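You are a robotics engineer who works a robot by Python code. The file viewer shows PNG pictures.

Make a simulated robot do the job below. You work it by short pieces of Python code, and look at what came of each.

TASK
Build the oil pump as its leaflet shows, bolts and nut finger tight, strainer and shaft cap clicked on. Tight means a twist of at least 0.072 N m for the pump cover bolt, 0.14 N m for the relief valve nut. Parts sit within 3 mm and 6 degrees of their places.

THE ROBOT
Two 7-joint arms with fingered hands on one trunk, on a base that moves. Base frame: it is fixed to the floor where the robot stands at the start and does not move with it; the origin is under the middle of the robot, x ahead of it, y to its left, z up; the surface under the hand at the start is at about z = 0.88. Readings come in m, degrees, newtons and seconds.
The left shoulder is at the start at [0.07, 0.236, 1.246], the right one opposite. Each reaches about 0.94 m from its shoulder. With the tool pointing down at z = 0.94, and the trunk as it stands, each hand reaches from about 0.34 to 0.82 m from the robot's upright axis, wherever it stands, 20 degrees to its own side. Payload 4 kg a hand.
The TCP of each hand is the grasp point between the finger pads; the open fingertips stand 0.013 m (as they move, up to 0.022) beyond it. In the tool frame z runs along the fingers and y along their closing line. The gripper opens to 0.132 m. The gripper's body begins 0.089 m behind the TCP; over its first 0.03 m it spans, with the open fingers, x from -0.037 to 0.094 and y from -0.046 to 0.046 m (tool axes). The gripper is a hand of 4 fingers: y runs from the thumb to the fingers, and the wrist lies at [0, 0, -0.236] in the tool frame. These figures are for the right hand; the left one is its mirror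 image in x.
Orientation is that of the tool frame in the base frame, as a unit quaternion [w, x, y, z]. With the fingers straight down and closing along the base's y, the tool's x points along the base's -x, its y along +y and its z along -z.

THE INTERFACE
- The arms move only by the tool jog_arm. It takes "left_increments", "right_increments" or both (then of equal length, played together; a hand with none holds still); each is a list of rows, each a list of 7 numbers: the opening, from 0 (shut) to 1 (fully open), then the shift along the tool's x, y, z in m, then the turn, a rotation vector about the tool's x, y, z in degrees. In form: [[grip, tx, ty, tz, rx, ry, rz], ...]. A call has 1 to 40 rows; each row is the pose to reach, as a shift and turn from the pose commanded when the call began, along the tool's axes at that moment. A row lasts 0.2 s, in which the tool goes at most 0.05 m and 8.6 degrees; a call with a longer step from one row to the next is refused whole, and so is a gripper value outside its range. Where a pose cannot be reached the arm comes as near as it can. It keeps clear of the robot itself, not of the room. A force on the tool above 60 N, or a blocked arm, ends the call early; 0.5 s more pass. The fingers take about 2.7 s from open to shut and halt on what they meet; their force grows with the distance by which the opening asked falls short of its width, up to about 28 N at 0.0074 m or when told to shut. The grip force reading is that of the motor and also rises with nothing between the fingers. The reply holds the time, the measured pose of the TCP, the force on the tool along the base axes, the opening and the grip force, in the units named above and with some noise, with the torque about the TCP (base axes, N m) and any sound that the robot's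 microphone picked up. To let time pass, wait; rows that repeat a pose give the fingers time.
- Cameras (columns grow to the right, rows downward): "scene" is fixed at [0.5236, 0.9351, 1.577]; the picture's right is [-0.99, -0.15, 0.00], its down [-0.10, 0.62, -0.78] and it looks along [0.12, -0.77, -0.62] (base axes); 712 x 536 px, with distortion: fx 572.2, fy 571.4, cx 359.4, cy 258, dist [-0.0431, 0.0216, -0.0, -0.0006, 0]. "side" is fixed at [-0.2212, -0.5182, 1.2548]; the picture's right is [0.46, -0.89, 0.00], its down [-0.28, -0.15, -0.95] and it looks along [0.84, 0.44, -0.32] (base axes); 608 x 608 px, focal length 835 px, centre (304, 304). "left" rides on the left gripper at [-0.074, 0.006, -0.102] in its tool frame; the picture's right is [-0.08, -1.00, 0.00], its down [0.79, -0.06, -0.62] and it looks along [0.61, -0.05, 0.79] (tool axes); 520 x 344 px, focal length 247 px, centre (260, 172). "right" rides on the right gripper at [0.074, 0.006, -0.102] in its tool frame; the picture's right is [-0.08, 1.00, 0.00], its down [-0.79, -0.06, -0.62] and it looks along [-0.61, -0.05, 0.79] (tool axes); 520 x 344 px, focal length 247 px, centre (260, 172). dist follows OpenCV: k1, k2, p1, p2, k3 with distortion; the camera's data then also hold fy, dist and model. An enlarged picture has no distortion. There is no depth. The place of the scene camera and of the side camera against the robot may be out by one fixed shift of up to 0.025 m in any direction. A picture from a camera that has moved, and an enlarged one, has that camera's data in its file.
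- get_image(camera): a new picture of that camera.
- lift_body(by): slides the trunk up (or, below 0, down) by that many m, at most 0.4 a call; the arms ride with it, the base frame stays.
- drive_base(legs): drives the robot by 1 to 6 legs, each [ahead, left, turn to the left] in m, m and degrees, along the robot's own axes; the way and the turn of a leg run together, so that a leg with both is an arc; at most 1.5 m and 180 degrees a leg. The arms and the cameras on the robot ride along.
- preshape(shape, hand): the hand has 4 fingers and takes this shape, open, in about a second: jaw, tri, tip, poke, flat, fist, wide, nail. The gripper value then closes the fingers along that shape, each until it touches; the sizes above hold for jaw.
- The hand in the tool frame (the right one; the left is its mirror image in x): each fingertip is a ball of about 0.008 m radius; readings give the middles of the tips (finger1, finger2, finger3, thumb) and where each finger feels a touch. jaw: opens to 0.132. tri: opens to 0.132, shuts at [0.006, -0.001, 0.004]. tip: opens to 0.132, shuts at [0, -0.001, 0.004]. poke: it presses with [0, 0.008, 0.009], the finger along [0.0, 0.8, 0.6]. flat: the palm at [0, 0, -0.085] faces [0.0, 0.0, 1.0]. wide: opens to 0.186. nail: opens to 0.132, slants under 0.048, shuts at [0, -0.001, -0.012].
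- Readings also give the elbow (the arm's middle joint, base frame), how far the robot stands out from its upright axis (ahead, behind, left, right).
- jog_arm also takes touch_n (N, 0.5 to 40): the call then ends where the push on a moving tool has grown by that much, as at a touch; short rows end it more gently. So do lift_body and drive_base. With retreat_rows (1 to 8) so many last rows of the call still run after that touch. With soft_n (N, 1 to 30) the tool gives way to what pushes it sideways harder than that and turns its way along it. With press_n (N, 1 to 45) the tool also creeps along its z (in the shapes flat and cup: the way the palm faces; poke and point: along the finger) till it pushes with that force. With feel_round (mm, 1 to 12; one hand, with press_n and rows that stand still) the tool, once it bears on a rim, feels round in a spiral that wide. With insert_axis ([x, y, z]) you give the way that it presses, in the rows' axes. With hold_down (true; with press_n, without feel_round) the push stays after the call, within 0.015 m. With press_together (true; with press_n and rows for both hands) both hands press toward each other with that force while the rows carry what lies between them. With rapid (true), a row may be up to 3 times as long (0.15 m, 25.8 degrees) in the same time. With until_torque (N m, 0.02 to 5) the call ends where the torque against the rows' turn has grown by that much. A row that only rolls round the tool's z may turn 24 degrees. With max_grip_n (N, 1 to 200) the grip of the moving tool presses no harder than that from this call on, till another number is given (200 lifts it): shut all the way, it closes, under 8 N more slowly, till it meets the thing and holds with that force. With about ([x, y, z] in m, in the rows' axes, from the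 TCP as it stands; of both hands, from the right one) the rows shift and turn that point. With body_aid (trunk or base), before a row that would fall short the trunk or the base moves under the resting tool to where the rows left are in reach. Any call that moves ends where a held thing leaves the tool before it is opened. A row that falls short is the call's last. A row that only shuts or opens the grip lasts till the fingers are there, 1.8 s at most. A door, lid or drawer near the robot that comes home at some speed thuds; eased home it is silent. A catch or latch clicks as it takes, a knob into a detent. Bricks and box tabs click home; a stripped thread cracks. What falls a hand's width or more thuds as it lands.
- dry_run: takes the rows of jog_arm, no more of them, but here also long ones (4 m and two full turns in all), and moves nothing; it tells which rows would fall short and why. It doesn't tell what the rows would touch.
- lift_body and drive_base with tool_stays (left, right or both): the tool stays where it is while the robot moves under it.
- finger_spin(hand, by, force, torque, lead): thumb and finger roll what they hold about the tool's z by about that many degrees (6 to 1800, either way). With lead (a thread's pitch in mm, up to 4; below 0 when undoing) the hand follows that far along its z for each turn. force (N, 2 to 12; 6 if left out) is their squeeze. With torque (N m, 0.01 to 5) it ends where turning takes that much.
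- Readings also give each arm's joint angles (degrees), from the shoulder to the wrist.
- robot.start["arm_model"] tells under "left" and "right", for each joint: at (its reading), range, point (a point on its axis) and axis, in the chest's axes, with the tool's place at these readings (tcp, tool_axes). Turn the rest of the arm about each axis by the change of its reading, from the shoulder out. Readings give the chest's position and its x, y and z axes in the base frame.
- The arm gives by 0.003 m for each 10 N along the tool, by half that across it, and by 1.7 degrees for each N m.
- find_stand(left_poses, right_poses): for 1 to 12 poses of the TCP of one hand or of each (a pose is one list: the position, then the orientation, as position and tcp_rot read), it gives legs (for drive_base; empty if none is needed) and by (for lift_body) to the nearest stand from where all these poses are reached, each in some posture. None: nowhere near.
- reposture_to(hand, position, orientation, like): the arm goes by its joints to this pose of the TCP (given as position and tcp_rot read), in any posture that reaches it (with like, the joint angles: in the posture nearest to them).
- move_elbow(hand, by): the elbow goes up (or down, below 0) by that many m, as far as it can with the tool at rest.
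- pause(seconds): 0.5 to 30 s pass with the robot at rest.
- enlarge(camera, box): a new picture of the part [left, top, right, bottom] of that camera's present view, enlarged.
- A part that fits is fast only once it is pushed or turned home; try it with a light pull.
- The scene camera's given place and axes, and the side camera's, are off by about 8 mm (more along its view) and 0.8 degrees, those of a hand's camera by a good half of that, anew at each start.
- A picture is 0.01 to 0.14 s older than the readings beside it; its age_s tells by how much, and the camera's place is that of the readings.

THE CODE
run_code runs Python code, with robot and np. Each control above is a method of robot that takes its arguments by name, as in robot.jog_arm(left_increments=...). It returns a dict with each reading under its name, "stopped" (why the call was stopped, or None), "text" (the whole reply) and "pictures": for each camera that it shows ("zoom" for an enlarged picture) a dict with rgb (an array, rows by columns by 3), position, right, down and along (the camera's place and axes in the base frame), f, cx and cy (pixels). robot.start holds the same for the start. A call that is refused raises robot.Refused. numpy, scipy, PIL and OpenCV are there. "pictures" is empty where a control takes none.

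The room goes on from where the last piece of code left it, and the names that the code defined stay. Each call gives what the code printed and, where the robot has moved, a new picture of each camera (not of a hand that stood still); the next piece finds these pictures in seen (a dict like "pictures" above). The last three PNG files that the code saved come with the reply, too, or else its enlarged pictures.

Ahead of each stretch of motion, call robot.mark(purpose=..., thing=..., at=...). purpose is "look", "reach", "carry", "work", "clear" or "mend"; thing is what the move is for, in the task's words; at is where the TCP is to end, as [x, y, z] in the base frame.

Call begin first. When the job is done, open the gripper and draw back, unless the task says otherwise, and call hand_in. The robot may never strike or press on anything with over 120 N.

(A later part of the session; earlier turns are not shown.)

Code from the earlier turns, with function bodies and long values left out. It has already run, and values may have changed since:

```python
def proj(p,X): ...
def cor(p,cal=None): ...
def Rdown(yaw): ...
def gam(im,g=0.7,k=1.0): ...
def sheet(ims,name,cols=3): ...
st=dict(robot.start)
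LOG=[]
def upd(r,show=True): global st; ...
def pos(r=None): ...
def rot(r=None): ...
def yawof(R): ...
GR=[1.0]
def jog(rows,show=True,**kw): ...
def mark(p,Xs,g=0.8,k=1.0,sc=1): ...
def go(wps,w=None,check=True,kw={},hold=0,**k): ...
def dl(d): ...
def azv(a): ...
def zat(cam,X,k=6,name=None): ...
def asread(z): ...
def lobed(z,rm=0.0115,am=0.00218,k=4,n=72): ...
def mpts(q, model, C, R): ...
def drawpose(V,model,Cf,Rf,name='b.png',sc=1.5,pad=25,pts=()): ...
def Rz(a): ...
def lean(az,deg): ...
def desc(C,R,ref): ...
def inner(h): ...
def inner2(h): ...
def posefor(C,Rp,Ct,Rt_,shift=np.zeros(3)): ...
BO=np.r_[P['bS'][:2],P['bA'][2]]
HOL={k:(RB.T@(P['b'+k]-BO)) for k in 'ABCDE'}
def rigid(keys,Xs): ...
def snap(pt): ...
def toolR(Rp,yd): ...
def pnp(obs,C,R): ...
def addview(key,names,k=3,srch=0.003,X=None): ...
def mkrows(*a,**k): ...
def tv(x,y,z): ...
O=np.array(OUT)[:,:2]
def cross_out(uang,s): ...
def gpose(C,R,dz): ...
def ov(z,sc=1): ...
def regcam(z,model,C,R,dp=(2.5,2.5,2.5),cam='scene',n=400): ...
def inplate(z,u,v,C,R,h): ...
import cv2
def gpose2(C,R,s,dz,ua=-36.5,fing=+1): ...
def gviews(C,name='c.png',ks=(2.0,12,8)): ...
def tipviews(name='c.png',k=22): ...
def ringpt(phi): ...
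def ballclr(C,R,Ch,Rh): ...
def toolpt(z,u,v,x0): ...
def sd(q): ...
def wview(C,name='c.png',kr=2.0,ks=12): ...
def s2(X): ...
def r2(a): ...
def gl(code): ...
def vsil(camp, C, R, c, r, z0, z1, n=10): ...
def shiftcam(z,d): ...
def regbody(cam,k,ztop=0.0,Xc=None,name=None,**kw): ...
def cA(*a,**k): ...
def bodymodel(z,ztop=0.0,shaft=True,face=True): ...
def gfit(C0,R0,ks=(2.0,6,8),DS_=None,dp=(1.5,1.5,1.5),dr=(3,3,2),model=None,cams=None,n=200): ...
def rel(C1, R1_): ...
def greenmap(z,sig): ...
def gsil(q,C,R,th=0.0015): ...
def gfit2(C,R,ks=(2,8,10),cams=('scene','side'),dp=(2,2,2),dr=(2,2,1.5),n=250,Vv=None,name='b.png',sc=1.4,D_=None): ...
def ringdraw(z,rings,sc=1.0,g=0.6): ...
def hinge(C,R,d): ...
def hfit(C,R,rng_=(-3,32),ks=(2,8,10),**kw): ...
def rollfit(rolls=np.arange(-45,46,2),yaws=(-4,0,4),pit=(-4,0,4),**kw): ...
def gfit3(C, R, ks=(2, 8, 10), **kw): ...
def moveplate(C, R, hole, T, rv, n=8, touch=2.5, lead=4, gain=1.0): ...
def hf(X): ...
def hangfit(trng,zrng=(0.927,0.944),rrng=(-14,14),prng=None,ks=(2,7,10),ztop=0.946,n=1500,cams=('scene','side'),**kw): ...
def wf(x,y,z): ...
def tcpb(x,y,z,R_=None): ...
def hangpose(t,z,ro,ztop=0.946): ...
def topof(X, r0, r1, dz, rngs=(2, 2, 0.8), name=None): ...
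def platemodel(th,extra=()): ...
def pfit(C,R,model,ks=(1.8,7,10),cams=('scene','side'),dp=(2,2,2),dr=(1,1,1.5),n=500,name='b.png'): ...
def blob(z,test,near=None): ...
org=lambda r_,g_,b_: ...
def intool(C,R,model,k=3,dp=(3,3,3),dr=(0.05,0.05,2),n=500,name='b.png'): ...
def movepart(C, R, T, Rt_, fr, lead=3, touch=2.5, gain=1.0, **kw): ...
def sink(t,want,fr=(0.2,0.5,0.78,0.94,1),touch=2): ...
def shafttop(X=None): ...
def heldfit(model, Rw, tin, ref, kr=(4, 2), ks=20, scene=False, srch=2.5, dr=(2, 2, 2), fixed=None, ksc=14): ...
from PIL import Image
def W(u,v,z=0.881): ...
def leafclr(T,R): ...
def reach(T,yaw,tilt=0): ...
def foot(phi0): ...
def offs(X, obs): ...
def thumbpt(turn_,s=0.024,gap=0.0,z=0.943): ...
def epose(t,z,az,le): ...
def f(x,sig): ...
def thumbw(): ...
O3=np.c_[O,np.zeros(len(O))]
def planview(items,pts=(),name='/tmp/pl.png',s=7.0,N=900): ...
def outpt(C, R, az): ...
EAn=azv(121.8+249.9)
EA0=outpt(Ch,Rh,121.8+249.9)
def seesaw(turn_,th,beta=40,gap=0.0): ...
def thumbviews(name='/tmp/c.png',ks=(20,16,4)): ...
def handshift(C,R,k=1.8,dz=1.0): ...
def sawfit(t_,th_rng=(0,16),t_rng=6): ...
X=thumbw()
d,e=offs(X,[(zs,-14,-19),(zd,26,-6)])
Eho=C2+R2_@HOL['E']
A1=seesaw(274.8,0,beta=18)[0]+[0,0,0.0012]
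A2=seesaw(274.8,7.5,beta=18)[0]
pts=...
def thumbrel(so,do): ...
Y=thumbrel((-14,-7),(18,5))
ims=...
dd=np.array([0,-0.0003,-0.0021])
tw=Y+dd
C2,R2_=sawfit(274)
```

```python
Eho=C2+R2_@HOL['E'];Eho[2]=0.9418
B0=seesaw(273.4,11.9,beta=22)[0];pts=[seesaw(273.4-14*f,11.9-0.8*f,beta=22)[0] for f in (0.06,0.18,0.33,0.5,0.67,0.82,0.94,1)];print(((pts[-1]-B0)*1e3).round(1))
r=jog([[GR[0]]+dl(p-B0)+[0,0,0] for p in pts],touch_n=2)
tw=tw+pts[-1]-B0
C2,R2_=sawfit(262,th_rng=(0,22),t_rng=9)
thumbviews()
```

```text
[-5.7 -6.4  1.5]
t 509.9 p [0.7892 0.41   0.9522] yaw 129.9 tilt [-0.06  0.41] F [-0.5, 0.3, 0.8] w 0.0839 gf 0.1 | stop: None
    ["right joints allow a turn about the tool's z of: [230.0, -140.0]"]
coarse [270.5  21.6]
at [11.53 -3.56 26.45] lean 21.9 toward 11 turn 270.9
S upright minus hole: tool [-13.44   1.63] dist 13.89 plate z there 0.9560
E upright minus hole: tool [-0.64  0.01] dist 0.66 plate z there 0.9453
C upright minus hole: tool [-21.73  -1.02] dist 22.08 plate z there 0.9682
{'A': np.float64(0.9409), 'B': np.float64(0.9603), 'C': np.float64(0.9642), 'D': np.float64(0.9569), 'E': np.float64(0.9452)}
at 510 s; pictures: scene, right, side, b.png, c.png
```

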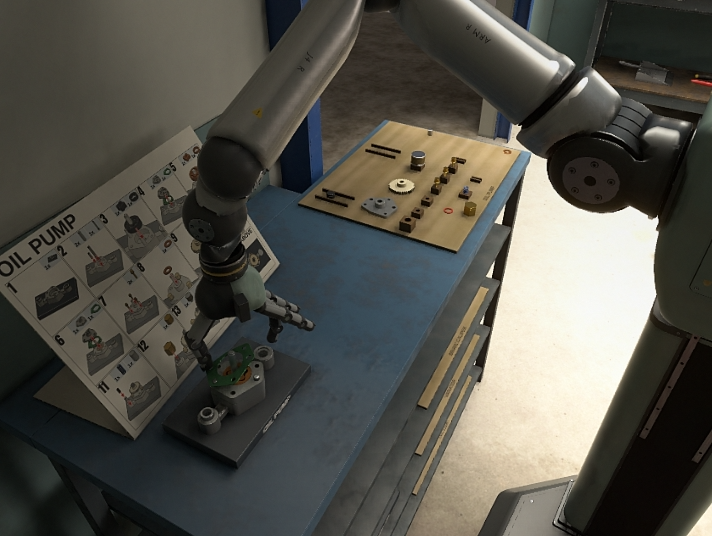

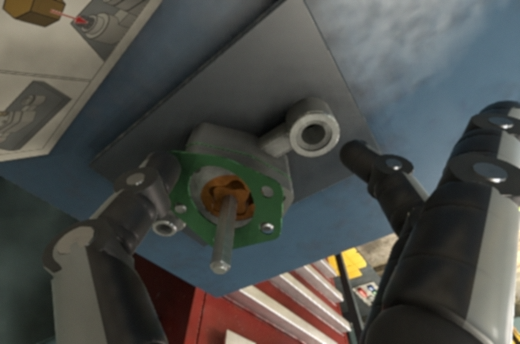

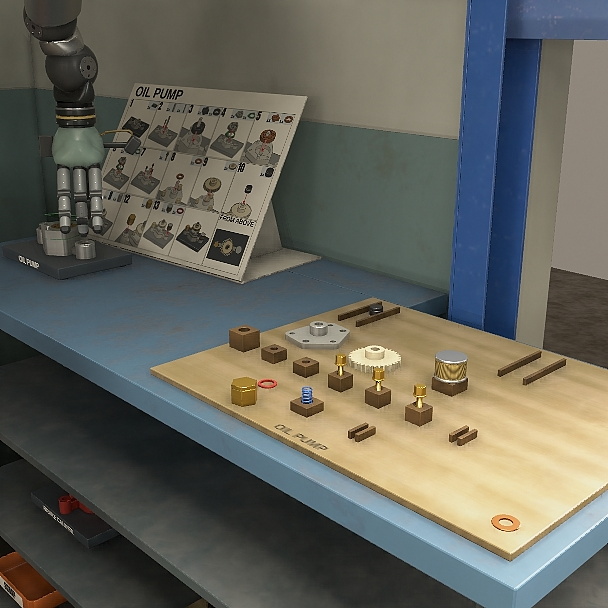

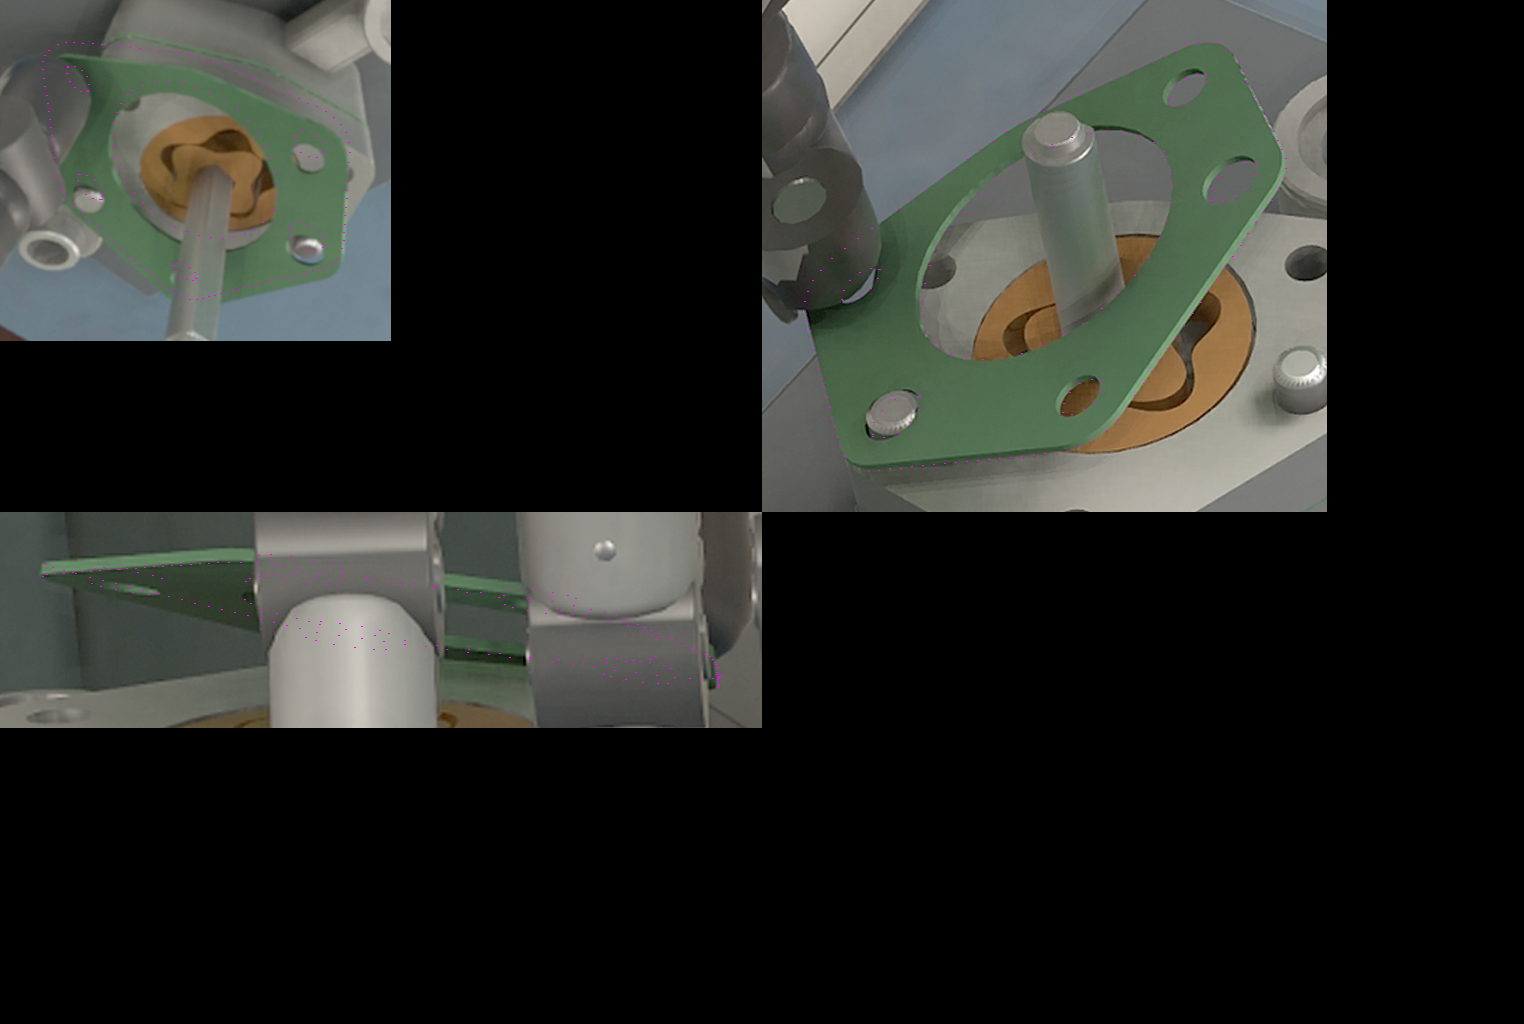

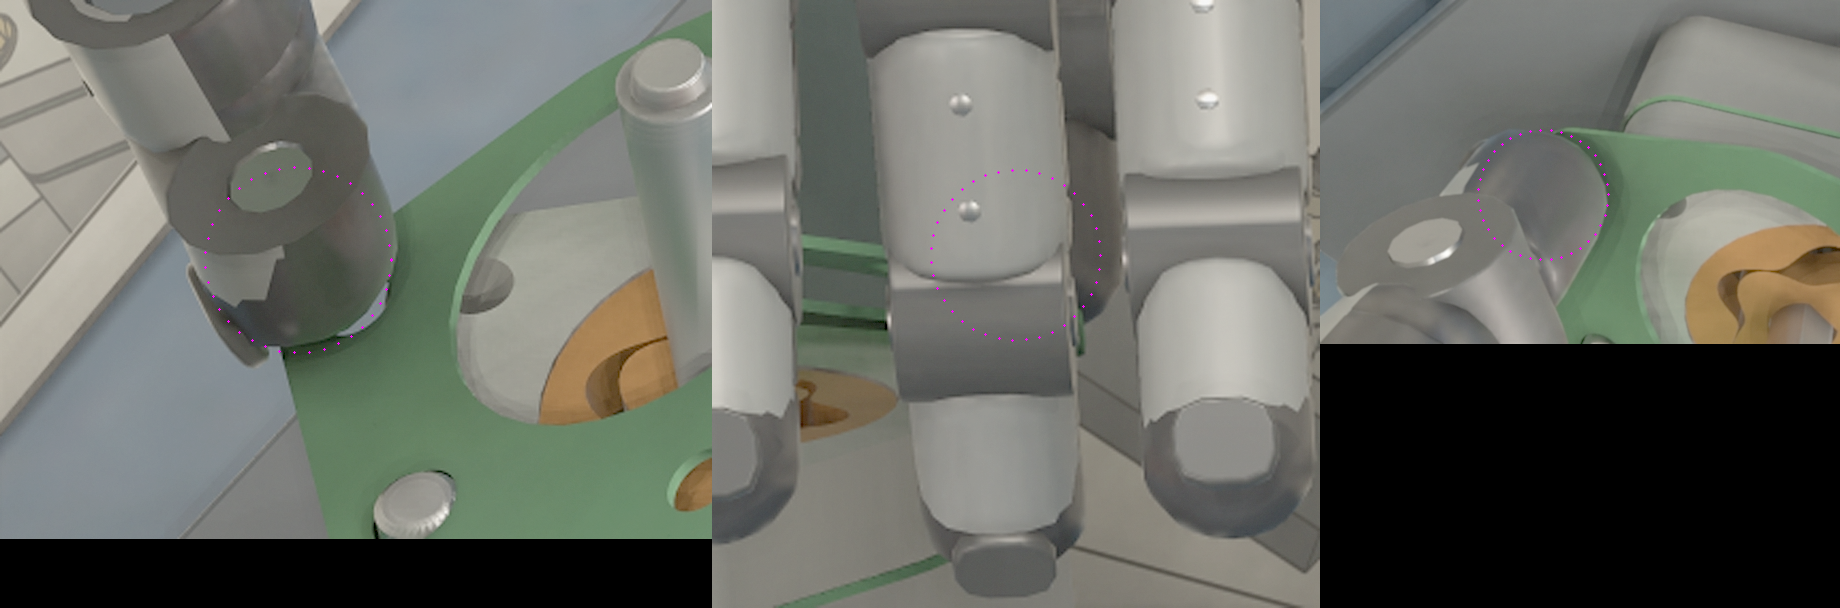

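```python
o_=azv(48)
pts=[o_*s*1e-3+[0,0,z*1e-3] for s,z in ((1,-0.1),(2.5,-0.2),(4,-0.2),(5.5,0),(6.5,0.5),(7,1.5),(7,3.5),(7,7),(7,10))]
r=jog([[GR[0]]+dl(p)+[0,0,0] for p in pts],touch_n=2)
C2,R2_=sawfit(272,th_rng=(0,14),t_rng=7)
```

```text
t 512.2 p [0.7927 0.4142 0.9637] yaw 129.9 tilt [0.09 0.46] F [-1.0, -0.3, 1.2] w 0.0839 gf 0.1 | stop: None
    ["right joints allow a turn about the tool's z of: [230.0, -140.0]"]
coarse [273.4   0. ]
at [10.86 -4.76 15.65] lean 0.2 toward 57 turn 274.3
S upright minus hole: tool [-13.54   0.35] dist 13.55 plate z there 0.9419
E upright minus hole: tool [ 0.32 -0.76] dist 0.83 plate z there 0.9418
C upright minus hole: tool [-22.42  -5.03] dist 22.98 plate z there 0.9419
{'A': np.float64(0.9418), 'B': np.float64(0.942), 'C': np.float64(0.942), 'D': np.float64(0.9419), 'E': np.float64(0.9418)}
at 512 s; pictures: scene, right, side, b.png
```

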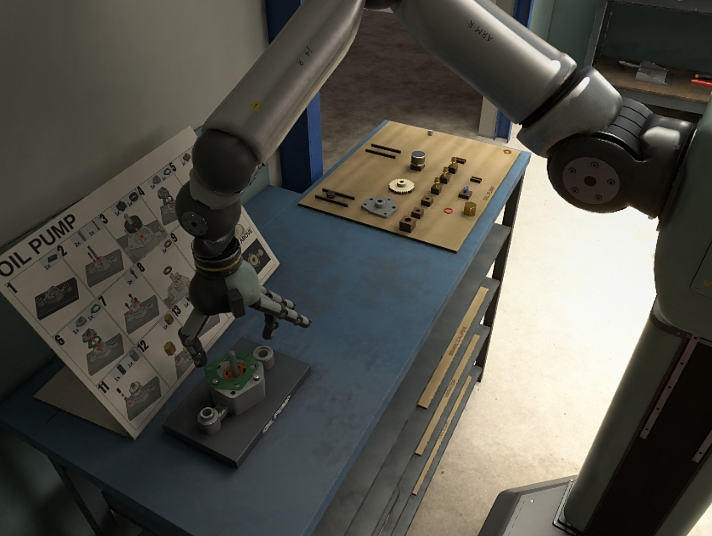

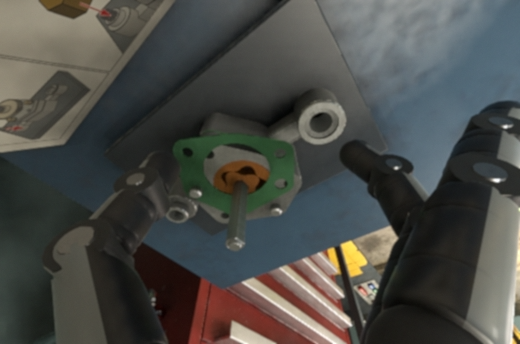

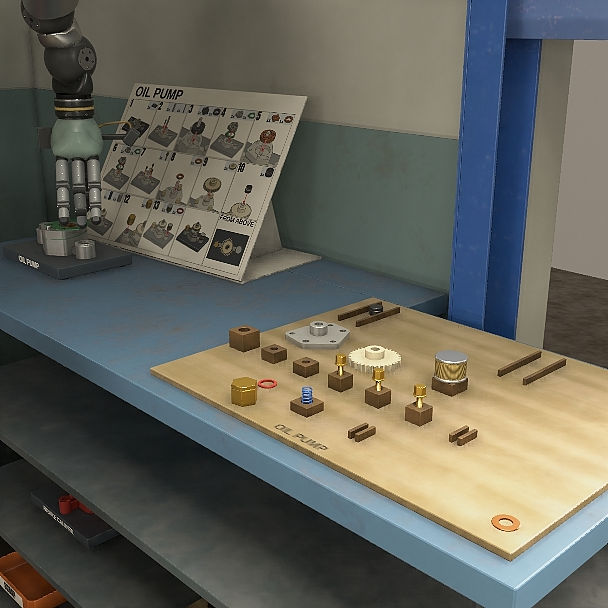

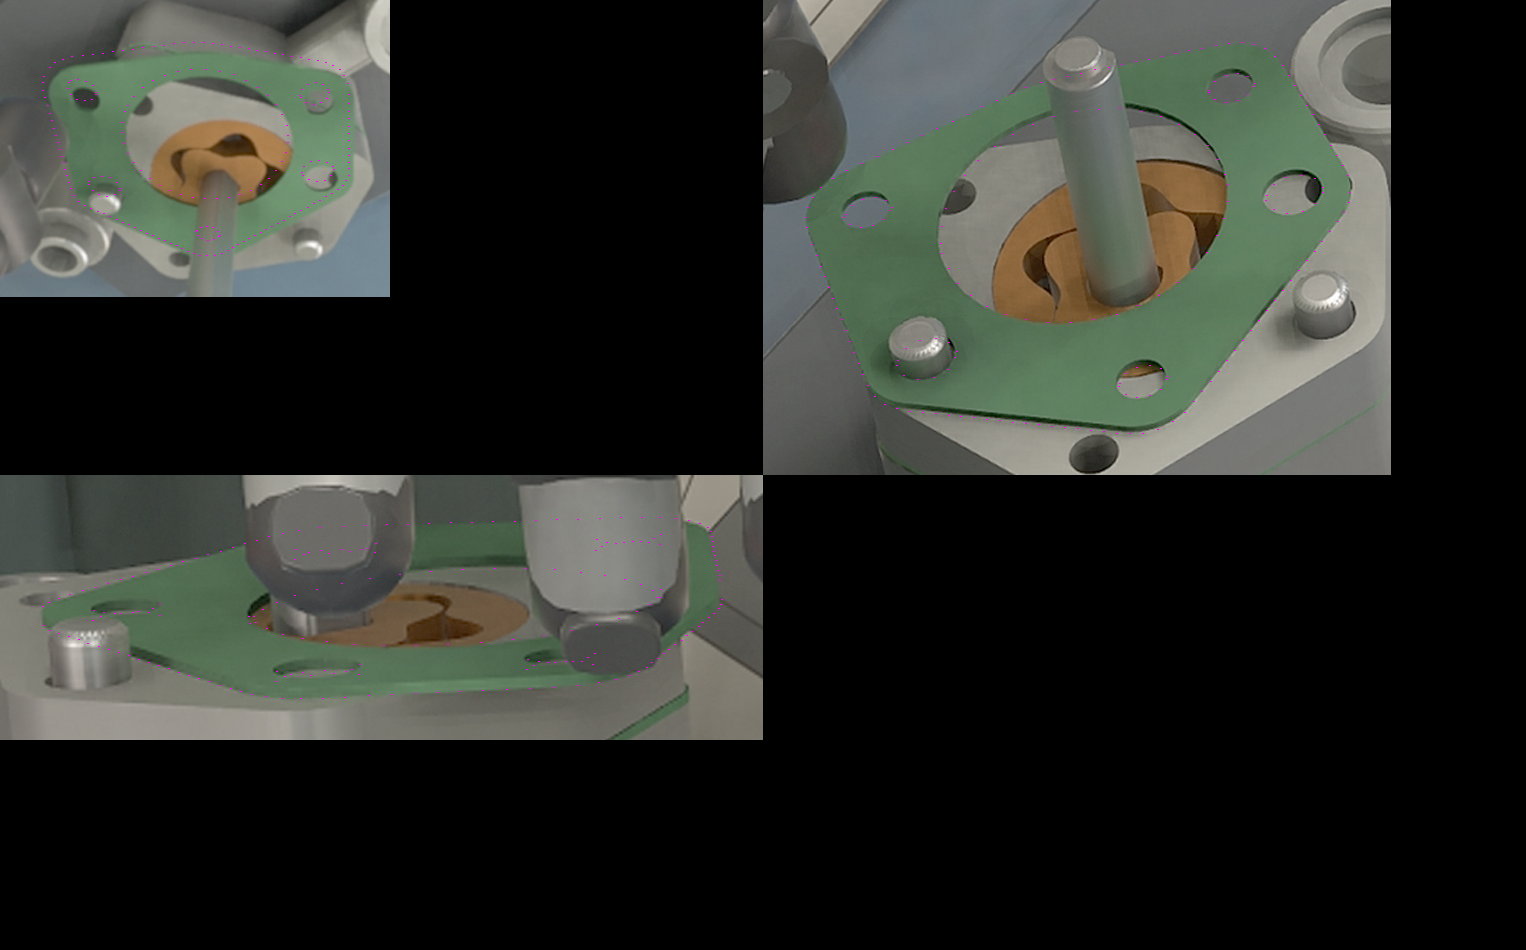

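```python
print((O*1e3).round(1).tolist())
tipw={}
for r_ in LOG:
    if r_.get('right_shape') in('tip','tri') and r_['right_grip_force']<1.5: tipw[(r_['right_shape'],round(r_['right_grip_width'],3))]=np.round(np.array(r_['right_fingertips'])*1e3,1).tolist()
for k in sorted(tipw): print(k,tipw[k])
```

```text
[[-0.3, 40.8], [-2.2, 40.6], [-4.1, 39.9], [-6.0, 38.7], [-7.9, 37.6], [-9.8, 36.4], [-11.7, 35.2], [-13.6, 34.0], [-15.5, 32.9], [-17.4, 31.7], [-19.3, 30.5], [-21.2, 29.3], [-23.1, 28.1], [-25.0, 27.0], [-26.9, 25.8], [-28.8, 24.6], [-30.7, 23.4], [-32.6, 21.8], [-33.9, 19.9], [-34.5, 18.0], [-34.8, 16.1], [-34.8, 14.2], [-35.0, 12.3], [-35.0, 10.4], [-35.1, 8.5], [-35.2, 6.6], [-35.3, 4.7], [-35.5, 2.8], [-35.6, 0.9], [-35.7, -1.0], [-35.8, -2.9], [-35.9, -4.8], [-36.0, -6.7], [-36.1, -8.6], [-36.2, -10.5], [-36.2, -12.4], [-36.4, -14.3], [-36.4, -16.2], [-36.1, -18.1], [-35.2, -20.0], [-33.8, -21.9], [-32.0, -23.1], [-30.1, -24.0], [-28.2, -24.8], [-26.3, -25.5], [-24.4, -26.3], [-22.5, -27.0], [-20.6, -27.7], [-18.7, -28.5], [-16.8, -29.2], [-14.9, -30.0], [-13.0, -30.7], [-11.1, -31.5], [-9.2, -32.2], [-7.3, -32.9], [-5.4, -33.7], [-3.5, -34.4], [-1.6, -35.2], [0.3, -35.9], [2.2, -36.6], [4.1, -37.4], [6.0, -37.9], [7.9, -38.2], [9.8, -38.0], [11.7, -37.4], [13.6, -36.2], [15.4, -35.0], [17.3, -33.6], [19.2, -32.2], [21.1, -30.9], [22.9, -29.6], [24.7, -28.4], [26.6, -27.0], [28.5, -25.6], [30.4, -24.3], [32.3, -23.0], [34.1, -21.4], [35.4, -19.5], [36.1, -17.6], [36.3, -15.7], [36.1, -13.8], [35.5, -11.9], [34.7, -10.0], [34.1, -8.1], [33.4, -6.2], [32.7, -4.3], [32.0, -2.4], [31.4, -0.5], [30.6, 1.4], [29.9, 3.3], [29.3, 5.2], [28.4, 7.1], [27.8, 9.0], [27.0, 10.9], [26.1, 12.8], [25.0, 14.7], [23.6, 16.6], [22.3, 18.4], [20.8, 20.3], [19.2, 22.1], [17.7, 24.0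], [16.1, 25.9], [14.6, 27.8], [13.2, 29.6], [11.7, 31.4], [10.1, 33.3], [8.6, 35.2], [7.1, 37.1], [5.4, 38.7], [3.5, 40.0], [1.6, 40.6]]
('tip', 0.011) [[22.7, 97.6, -7.7], [0.0, 12.0, 5.6], [-23.4, 95.4, -5.1], [0.3, -16.4, 2.3]]
('tip', 0.022) [[23.1, 101.3, -11.5], [-0.1, 14.8, 3.1], [-23.4, 98.7, -8.0], [0.2, -20.5, 3.0]]
('tip', 0.023) [[23.3, 101.3, -11.8], [-0.1, 19.6, 5.1], [-23.0, 102.2, -11.3], [0.8, -20.8, 3.2]]
('tip', 0.024) [[22.7, 102.6, -12.9], [-0.3, 20.0, 5.8], [-23.0, 102.8, -12.2], [-0.4, -21.1, 4.2]]
('tip', 0.025) [[22.4, 102.3, -11.7], [-0.2, 19.5, 5.2], [-22.7, 101.9, -11.9], [0.4, -21.8, 2.8]]
('tip', 0.026) [[22.6, 101.2, -10.8], [-0.4, 21.6, 4.2], [-22.3, 97.2, -7.7], [0.5, -22.8, 2.7]]
('tip', 0.034) [[23.3, 101.0, -10.7], [-0.1, 25.1, 5.1], [-22.9, 99.7, -10.0], [0.0, -26.0, 3.4]]
('tip', 0.035) [[23.4, 102.1, -12.4], [-0.1, 25.1, 5.1], [-22.9, 99.7, -10.0], [0.0, -26.0, 3.4]]
('tip', 0.04) [[22.8, 99.1, -8.2], [-0.2, 27.9, 5.5], [-23.3, 102.6, -13.7], [-0.4, -30.0, 3.8]]
('tip', 0.046) [[23.5, 94.5, -5.4], [-0.1, 31.0, 4.8], [-22.9, 89.5, -1.7], [-0.7, -31.8, 4.0]]
('tip', 0.053) [[22.6, 103.2, -12.5], [0.6, 34.5, 4.3], [-23.0, 101.5, -12.0], [0.0, -36.6, 2.9]]
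('tip', 0.066) [[23.1, 103.5, -13.3], [0.4, 40.9, 4.8], [-22.8, 103.3, -11.9], [0.0, -43.1, 3.9]]
('tip', 0.071) [[22.8, 103.1, -11.9], [0.2, 44.0, 4.6], [-22.0, 101.3, -12.8], [0.3, -45.4, 3.4]]
('tip', 0.081) [[23.0, 98.0, -7.8], [0.2, 49.3, 4.5], [-23.3, 103.5, -11.9], [-0.4, -51.2, 3.1]]
('tip', 0.085) [[23.4, 100.9, -10.9], [0.1, 50.9, 5.4], [-22.9, 102.0, -12.2], [-0.1, -52.0, 3.3]]
('tip', 0.087) [[23.7, 101.0, -11.2], [-0.3, 51.2, 4.6], [-23.1, 99.9, -9.0], [0.0, -55.0, 4.6]]
('tip', 0.089) [[22.1, 102.4, -12.0], [-0.1, 51.7, 5.6], [-23.2, 102.8, -12.7], [0.0, -54.1, 3.9]]
('tip', 0.101) [[23.1, 103.5, -13.3], [0.1, 60.7, 6.6], [-22.5, 102.0, -11.7], [0.0, -61.0, 4.3]]
('tip', 0.112) [[23.7, 100.8, -10.8], [-0.9, 64.5, 5.6], [-23.9, 101.0, -11.9], [0.1, -65.2, 4.2]]
('tip', 0.129) [[22.0, 98.4, -8.2], [-0.8, 75.0, 5.2], [-22.9, 99.0, -8.9], [0.2, -73.9, 4.2]]
('tip', 0.13) [[22.8, 102.1, -12.2], [0.7, 71.8, 6.6], [-23.5, 99.6, -10.2], [0.3, -73.9, 3.8]]
('tip', 0.132) [[23.2, 97.3, -6.8], [0.0, 73.4, 6.3], [-23.5, 100.9, -9.7], [0.6, -75.7, 4.3]]
('tri', 0.08) [[22.9, 48.0, 5.7], [0.2, 47.2, 5.6], [-23.5, 103.1, -12.2], [0.4, -49.2, 4.0]]
('tri', 0.084) [[22.8, 49.7, 4.9], [0.0, 50.5, 5.2], [-22.7, 101.6, -12.5], [-0.4, -51.6, 2.9]]
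('tri', 0.092) [[22.8, 54.3, 5.2], [0.0, 54.7, 5.5], [-22.6, 100.3, -10.1], [-0.9, -56.3, 3.2]]
('tri', 0.132) [[23.3, 70.2, 7.6], [0.1, 74.4, 6.2], [-23.3, 102.7, -11.7], [-0.1, -74.8, 3.7]]
at 512 s; pictures: none, as the robot has not moved
```

```python
Eho=C2+R2_@HOL['E'];Eho[2]=0.9418
tpl=np.array([-0.0041,0.0431,0]);fpl=np.array([0.0398,-0.00165,0]);WT=0.0453
TH=np.array([0,-(WT/2+0.0095),0.0036]);FG=np.array([0,WT/2+0.0079,0.005])
def twopose(turn_,th):
    Xt=Eho+Rz(turn_)@(tpl-HOL['E']);K=Eho+Rz(turn_)@(np.array([-0.0031,0.0403,0])-HOL['E']);ov=(K-EA0)@EAn
    Xt[2]=0.9418-max(ov,0)*np.tan(np.radians(th))+0.0079;R_=Rdown(turn_-45.5-90);return Xt-R_@TH,R_
T,Rp=twopose(274.3,0);print(T,yawof(Rp),leafclr(T,Rp),((T+Rp@FG-BO)*1e3).round(1),((T+Rp@TH-BO)*1e3).round(1))
SHc=np.array([0.0016,-0.0013,0.0])
robot.mark(purpose='mend',thing='second gasket',at=[float(v) for v in T])
r=go([np.r_[(T-SHc)[:2],0.970]],R1=Rp,acc=0.006)
r=robot.preshape(shape='tip',hand='right');upd(r);GR[0]=min(1,st['right_grip_width']/0.132)
g=WT/0.132;d=T-SHc+[0,0,0.0045]-pos()
r=jog([[g,0,0,0,0,0,0]]+[[g]+dl(d*f)+[0,0,0] for f in (0.15,0.45,0.75,0.93,1)],touch_n=2,max_grip_n=4)
def twoviews(name='/tmp/c.png'):
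    ims=[]
    for cam,k in (('scene',9),('side',14),('right',2.2)):
        z=zat(cam,pos()+[0,0,-0.008],k);im=mark(z,[],0.5);q=cor(z)
        for o_,r_ in((TH,0.0088),(FG,0.0076)):
            Xc=pos()+rot()@o_+SHc*(cam!='right');u_,v_=proj(q,Xc);rr=q['f']*r_/((Xc-q['position'])@q['along'])
            for a_ in np.linspace(0,6.28,30): cv2.circle(im,(int(u_+rr*np.cos(a_)),int(v_+rr*np.sin(a_))),1,(255,0,255),-1)
        ims.append(im)
    Hh=max(i.shape[0] for i in ims);Image.fromarray(np.hstack([np.pad(i,((0,Hh-i.shape[0]),(0,0),(0,0))) for i in ims])).save(name)
print(np.round(np.array(st['right_fingertips'])*1e3,1));twoviews()
sh=handshift(C2,R2_,dz=1.5);print(sh*1e3,((pos()+sh-T)*1e3).round(1))
```

```text
[0.8167 0.4244 0.9533] 138.8 0.02000479266486593 [ 10.1 -47.8  22.1] [51.4 -0.6 23.5]
t 513.8 p [0.8153 0.4275 0.968 ] yaw 138.8 tilt [-0.01 -0.36] F [0.0, 0.5, -0.6] w 0.0839 gf 0.0 | stop: None
    ["right joints allow a turn about the tool's z of: [240.0, -130.0]"]
t 514.7 p [0.8151 0.4274 0.968 ] yaw 138.8 tilt [-0.01 -0.36] F [0.7, -0.1, 0.0] w 0.1307 gf 0.0 | stop: None
t 518.4 p [0.8174 0.4243 0.9587] yaw 138.8 tilt [-0.01 -0.36] F [-0.5, -0.1, -0.5] w 0.0452 gf 0.0 | stop: None
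    ["right joints allow a turn about the tool's z of: [240.0, -130.0]"]
[[ 22.3 101.8 -11. ]
 [ -0.6  30.4   5.3]
 [-23.1 103.3 -12. ]
 [  0.5 -32.8   4.5]]
[ 0.9136 -1.6438 -0.718 ] [ 1.6 -1.7  4.7]
at 518 s; pictures: scene, right, side, c.png, b.png
```

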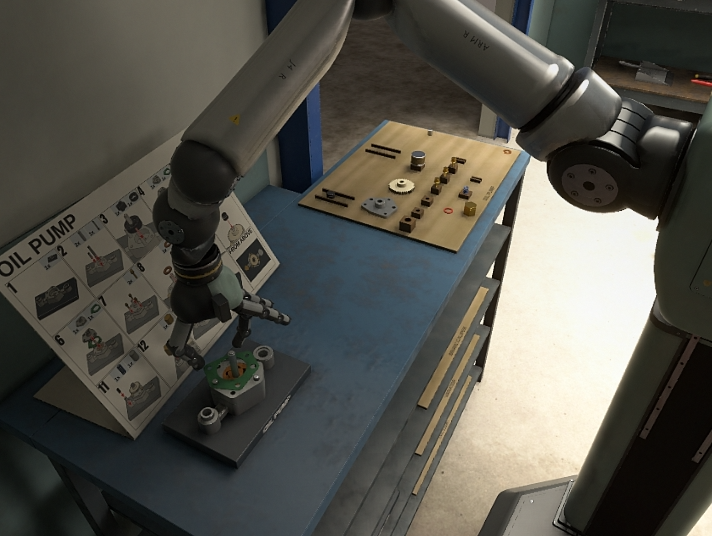

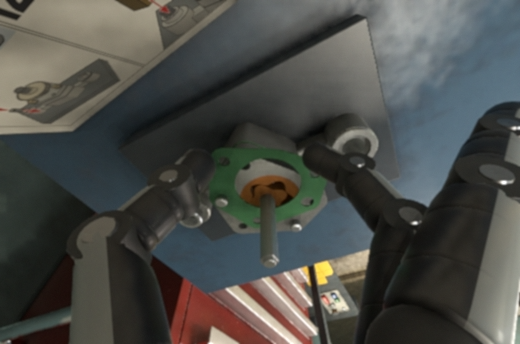

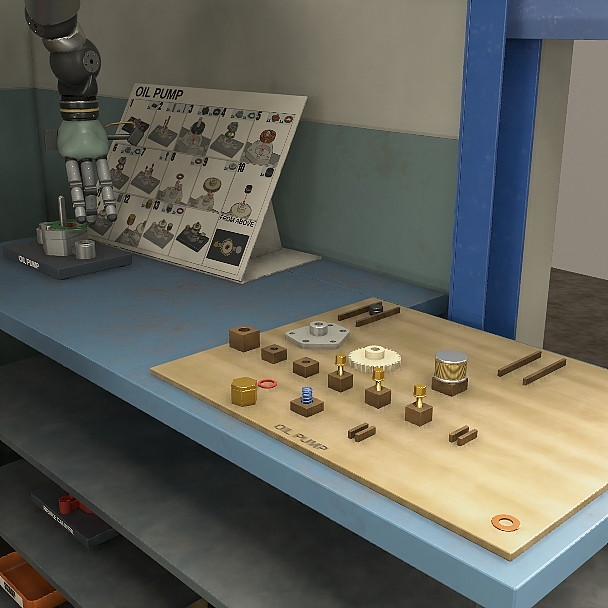

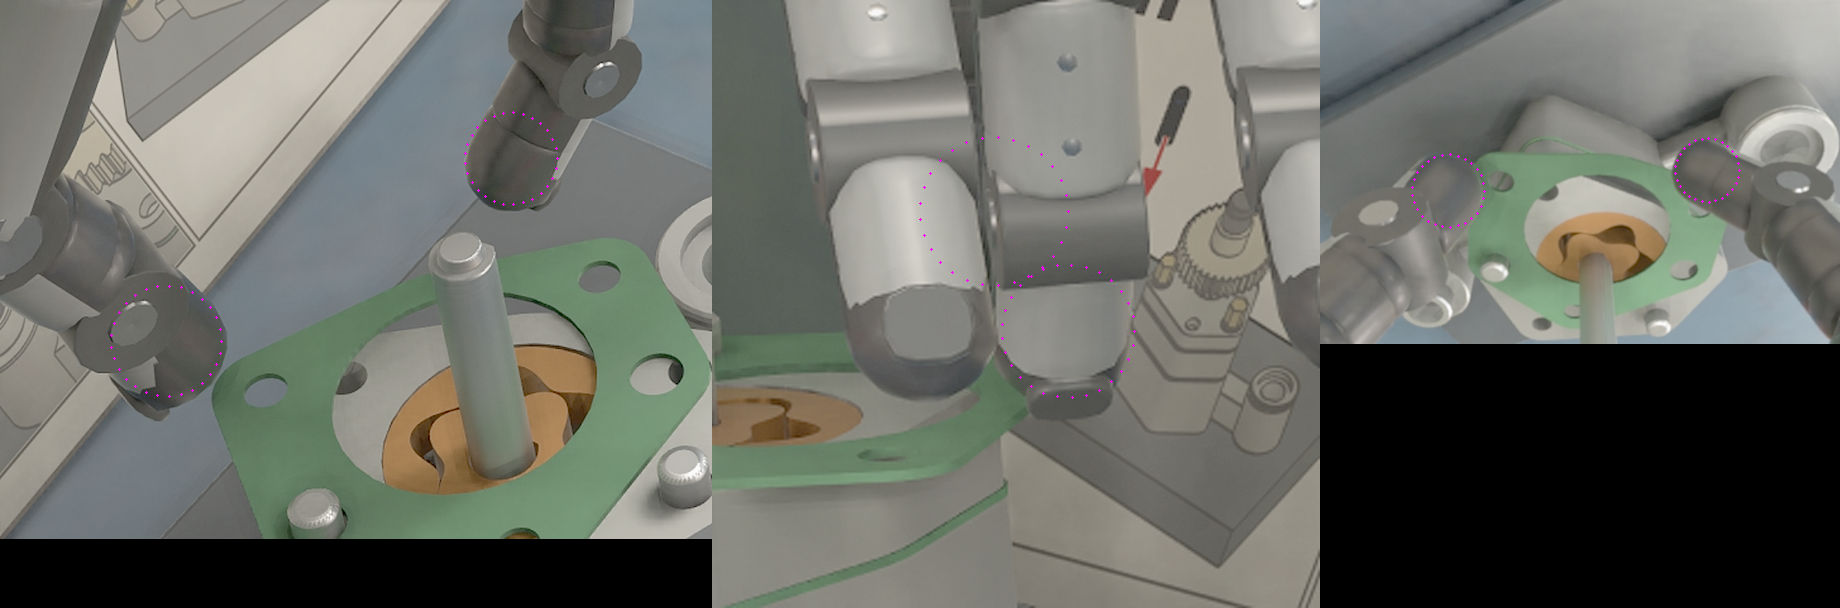

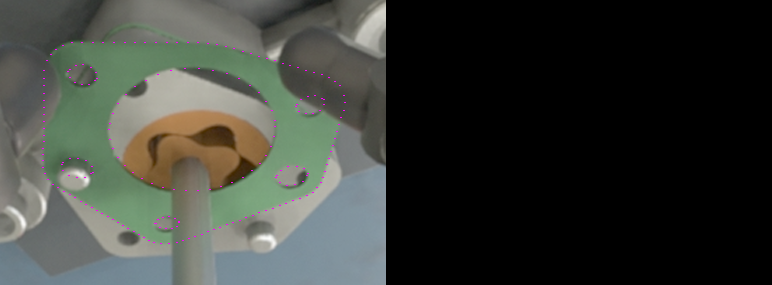

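```python
dd=np.array([-1.8,1.2,-6.7])*1e-3
r=jog([[GR[0]]+dl(dd*np.array([f,f,g]))+[0,0,0] for f,g in ((0.4,0.12),(0.85,0.35),(1,0.58),(1,0.75),(1,0.9),(1,1))],touch_n=2)
C2,R2_=sawfit(273,th_rng=(0,22),t_rng=6);twoviews()
```

```text
t 519.9 p [0.814  0.4265 0.9514] yaw 138.8 tilt [-0.01 -0.36] F [0.4, 0.3, 0.5] w 0.0452 gf 0.0 | stop: None
    ["right joints allow a turn about the tool's z of: [240.0, -130.0]"]
coarse [271.9   4.8]
at [ 9.78 -4.26 17.96] lean 5.1 toward 11 turn 271.4
S upright minus hole: tool [-12.16  -1.76] dist 12.30 plate z there 0.9448
E upright minus hole: tool [ 0.12 -0.38] dist 0.40 plate z there 0.9424
C upright minus hole: tool [-18.86  -7.44] dist 20.29 plate z there 0.9475
{'A': np.float64(0.9414), 'B': np.float64(0.946), 'C': np.float64(0.947), 'D': np.float64(0.9452), 'E': np.float64(0.9424)}
at 520 s; pictures: scene, right, side, b.png, c.png
```

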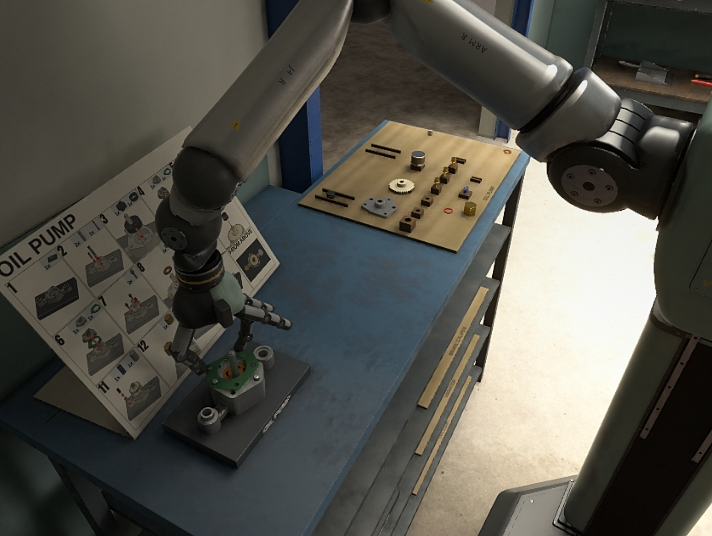

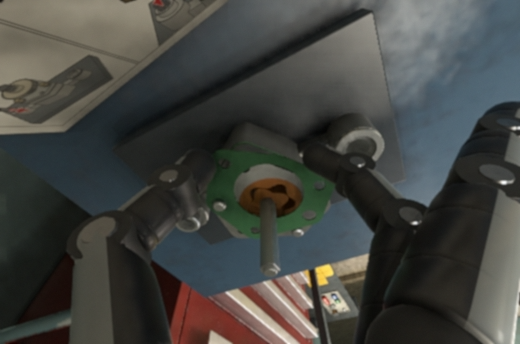

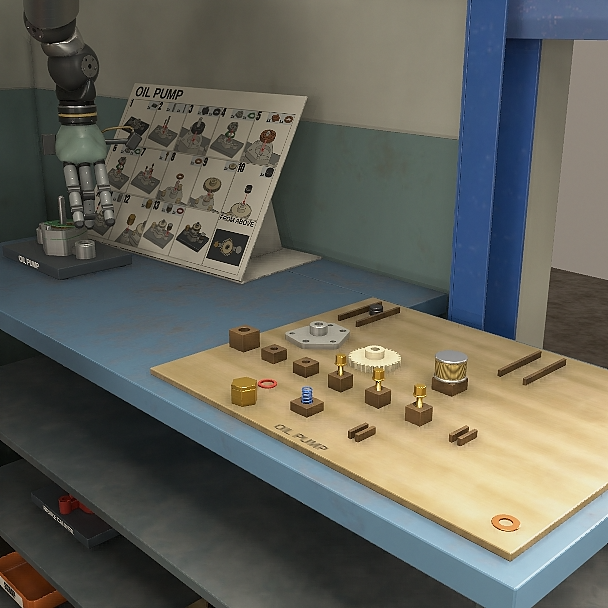

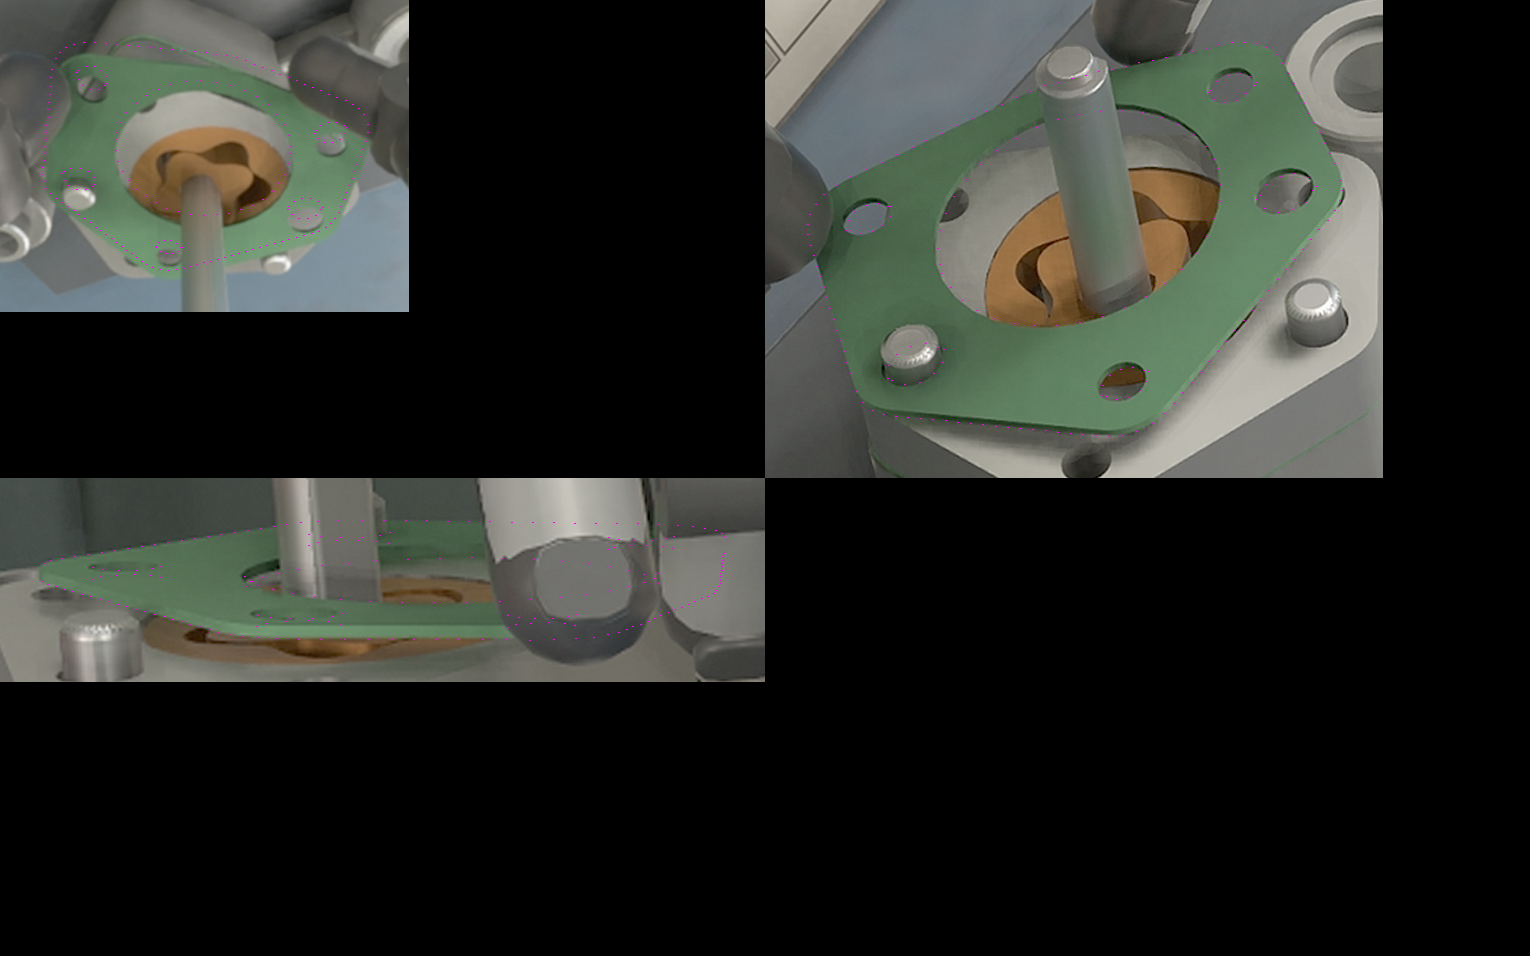

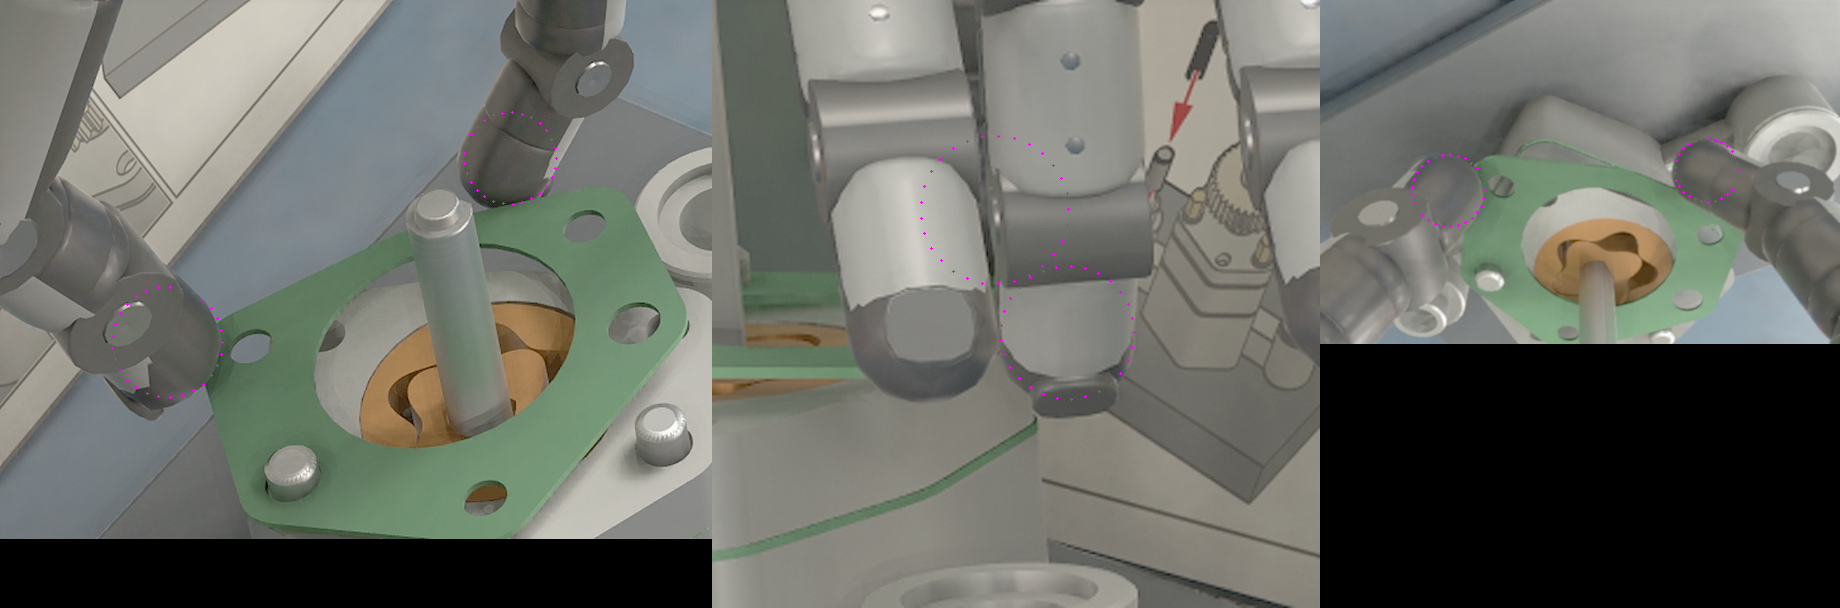

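```python
def ballrel(Y,lab):
    Ol=C2+O3@R2_.T;Of=np.vstack([Ol+(np.roll(Ol,-1,0)-Ol)*f for f in np.linspace(0,1,20)])
    i=np.argmin(np.linalg.norm(Of-Y,axis=1));v=Y-Of[i];print(lab,((Y-BO)*1e3).round(1),'dist %.2f beta %.0f az %.0f'%(np.linalg.norm(v)*1e3,np.degrees(np.arctan2(np.hypot(*v[:2]),v[2])),np.degrees(np.arctan2(v[1],v[0]))),'overhang %.1f'%((Of[i]-EA0)@EAn*1e3))
Xf=pos()+rot()@FG+SHc;zs=zat('scene',pos()+[0,0,-0.008],9);zd=zat('side',pos()+[0,0,-0.008],14)
d,e=offs(Xf,[(zs,-4,1),(zd,3,-2)]);print(d*1e3,e)
Pw=pos()+SHc+d;ballrel(Pw+rot()@TH,'thumb');ballrel(Pw+rot()@FG,'finger')
sh=handshift(C2,R2_,dz=1.5);ballrel(pos()+sh+rot()@TH,'thumb');ballrel(pos()+sh+rot()@FG,'finger')
sheet([gam(zat('scene',Xf,30)['rgb'],0.45),gam(zat('scene',Pw+rot()@TH,30)['rgb'],0.45),cv2.resize(gam(zat('right',Xf,6)['rgb'],0.5),None,fx=1.35,fy=1.35),cv2.resize(gam(zat('right',Pw+rot()@TH,6)['rgb'],0.5),None,fx=1.35,fy=1.35)],'/tmp/a.png',2)
```

```text
[0.6875 0.2088 0.0239] [-0.4055 -0.6411 -0.3589  0.3752]
thumb [51.   0.4 21.4] dist 8.20 beta 31 az 29 overhang 10.6
finger [  9.7 -46.8  20.3] dist 8.51 beta 78 az -70 overhang -36.6
thumb [50.5 -0.1 20.2] dist 6.83 beta 32 az 29 overhang 10.6
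finger [  9.2 -47.3  19.1] dist 8.62 beta 87 az -69 overhang -37.3
at 520 s; pictures: b.png, a.png
```

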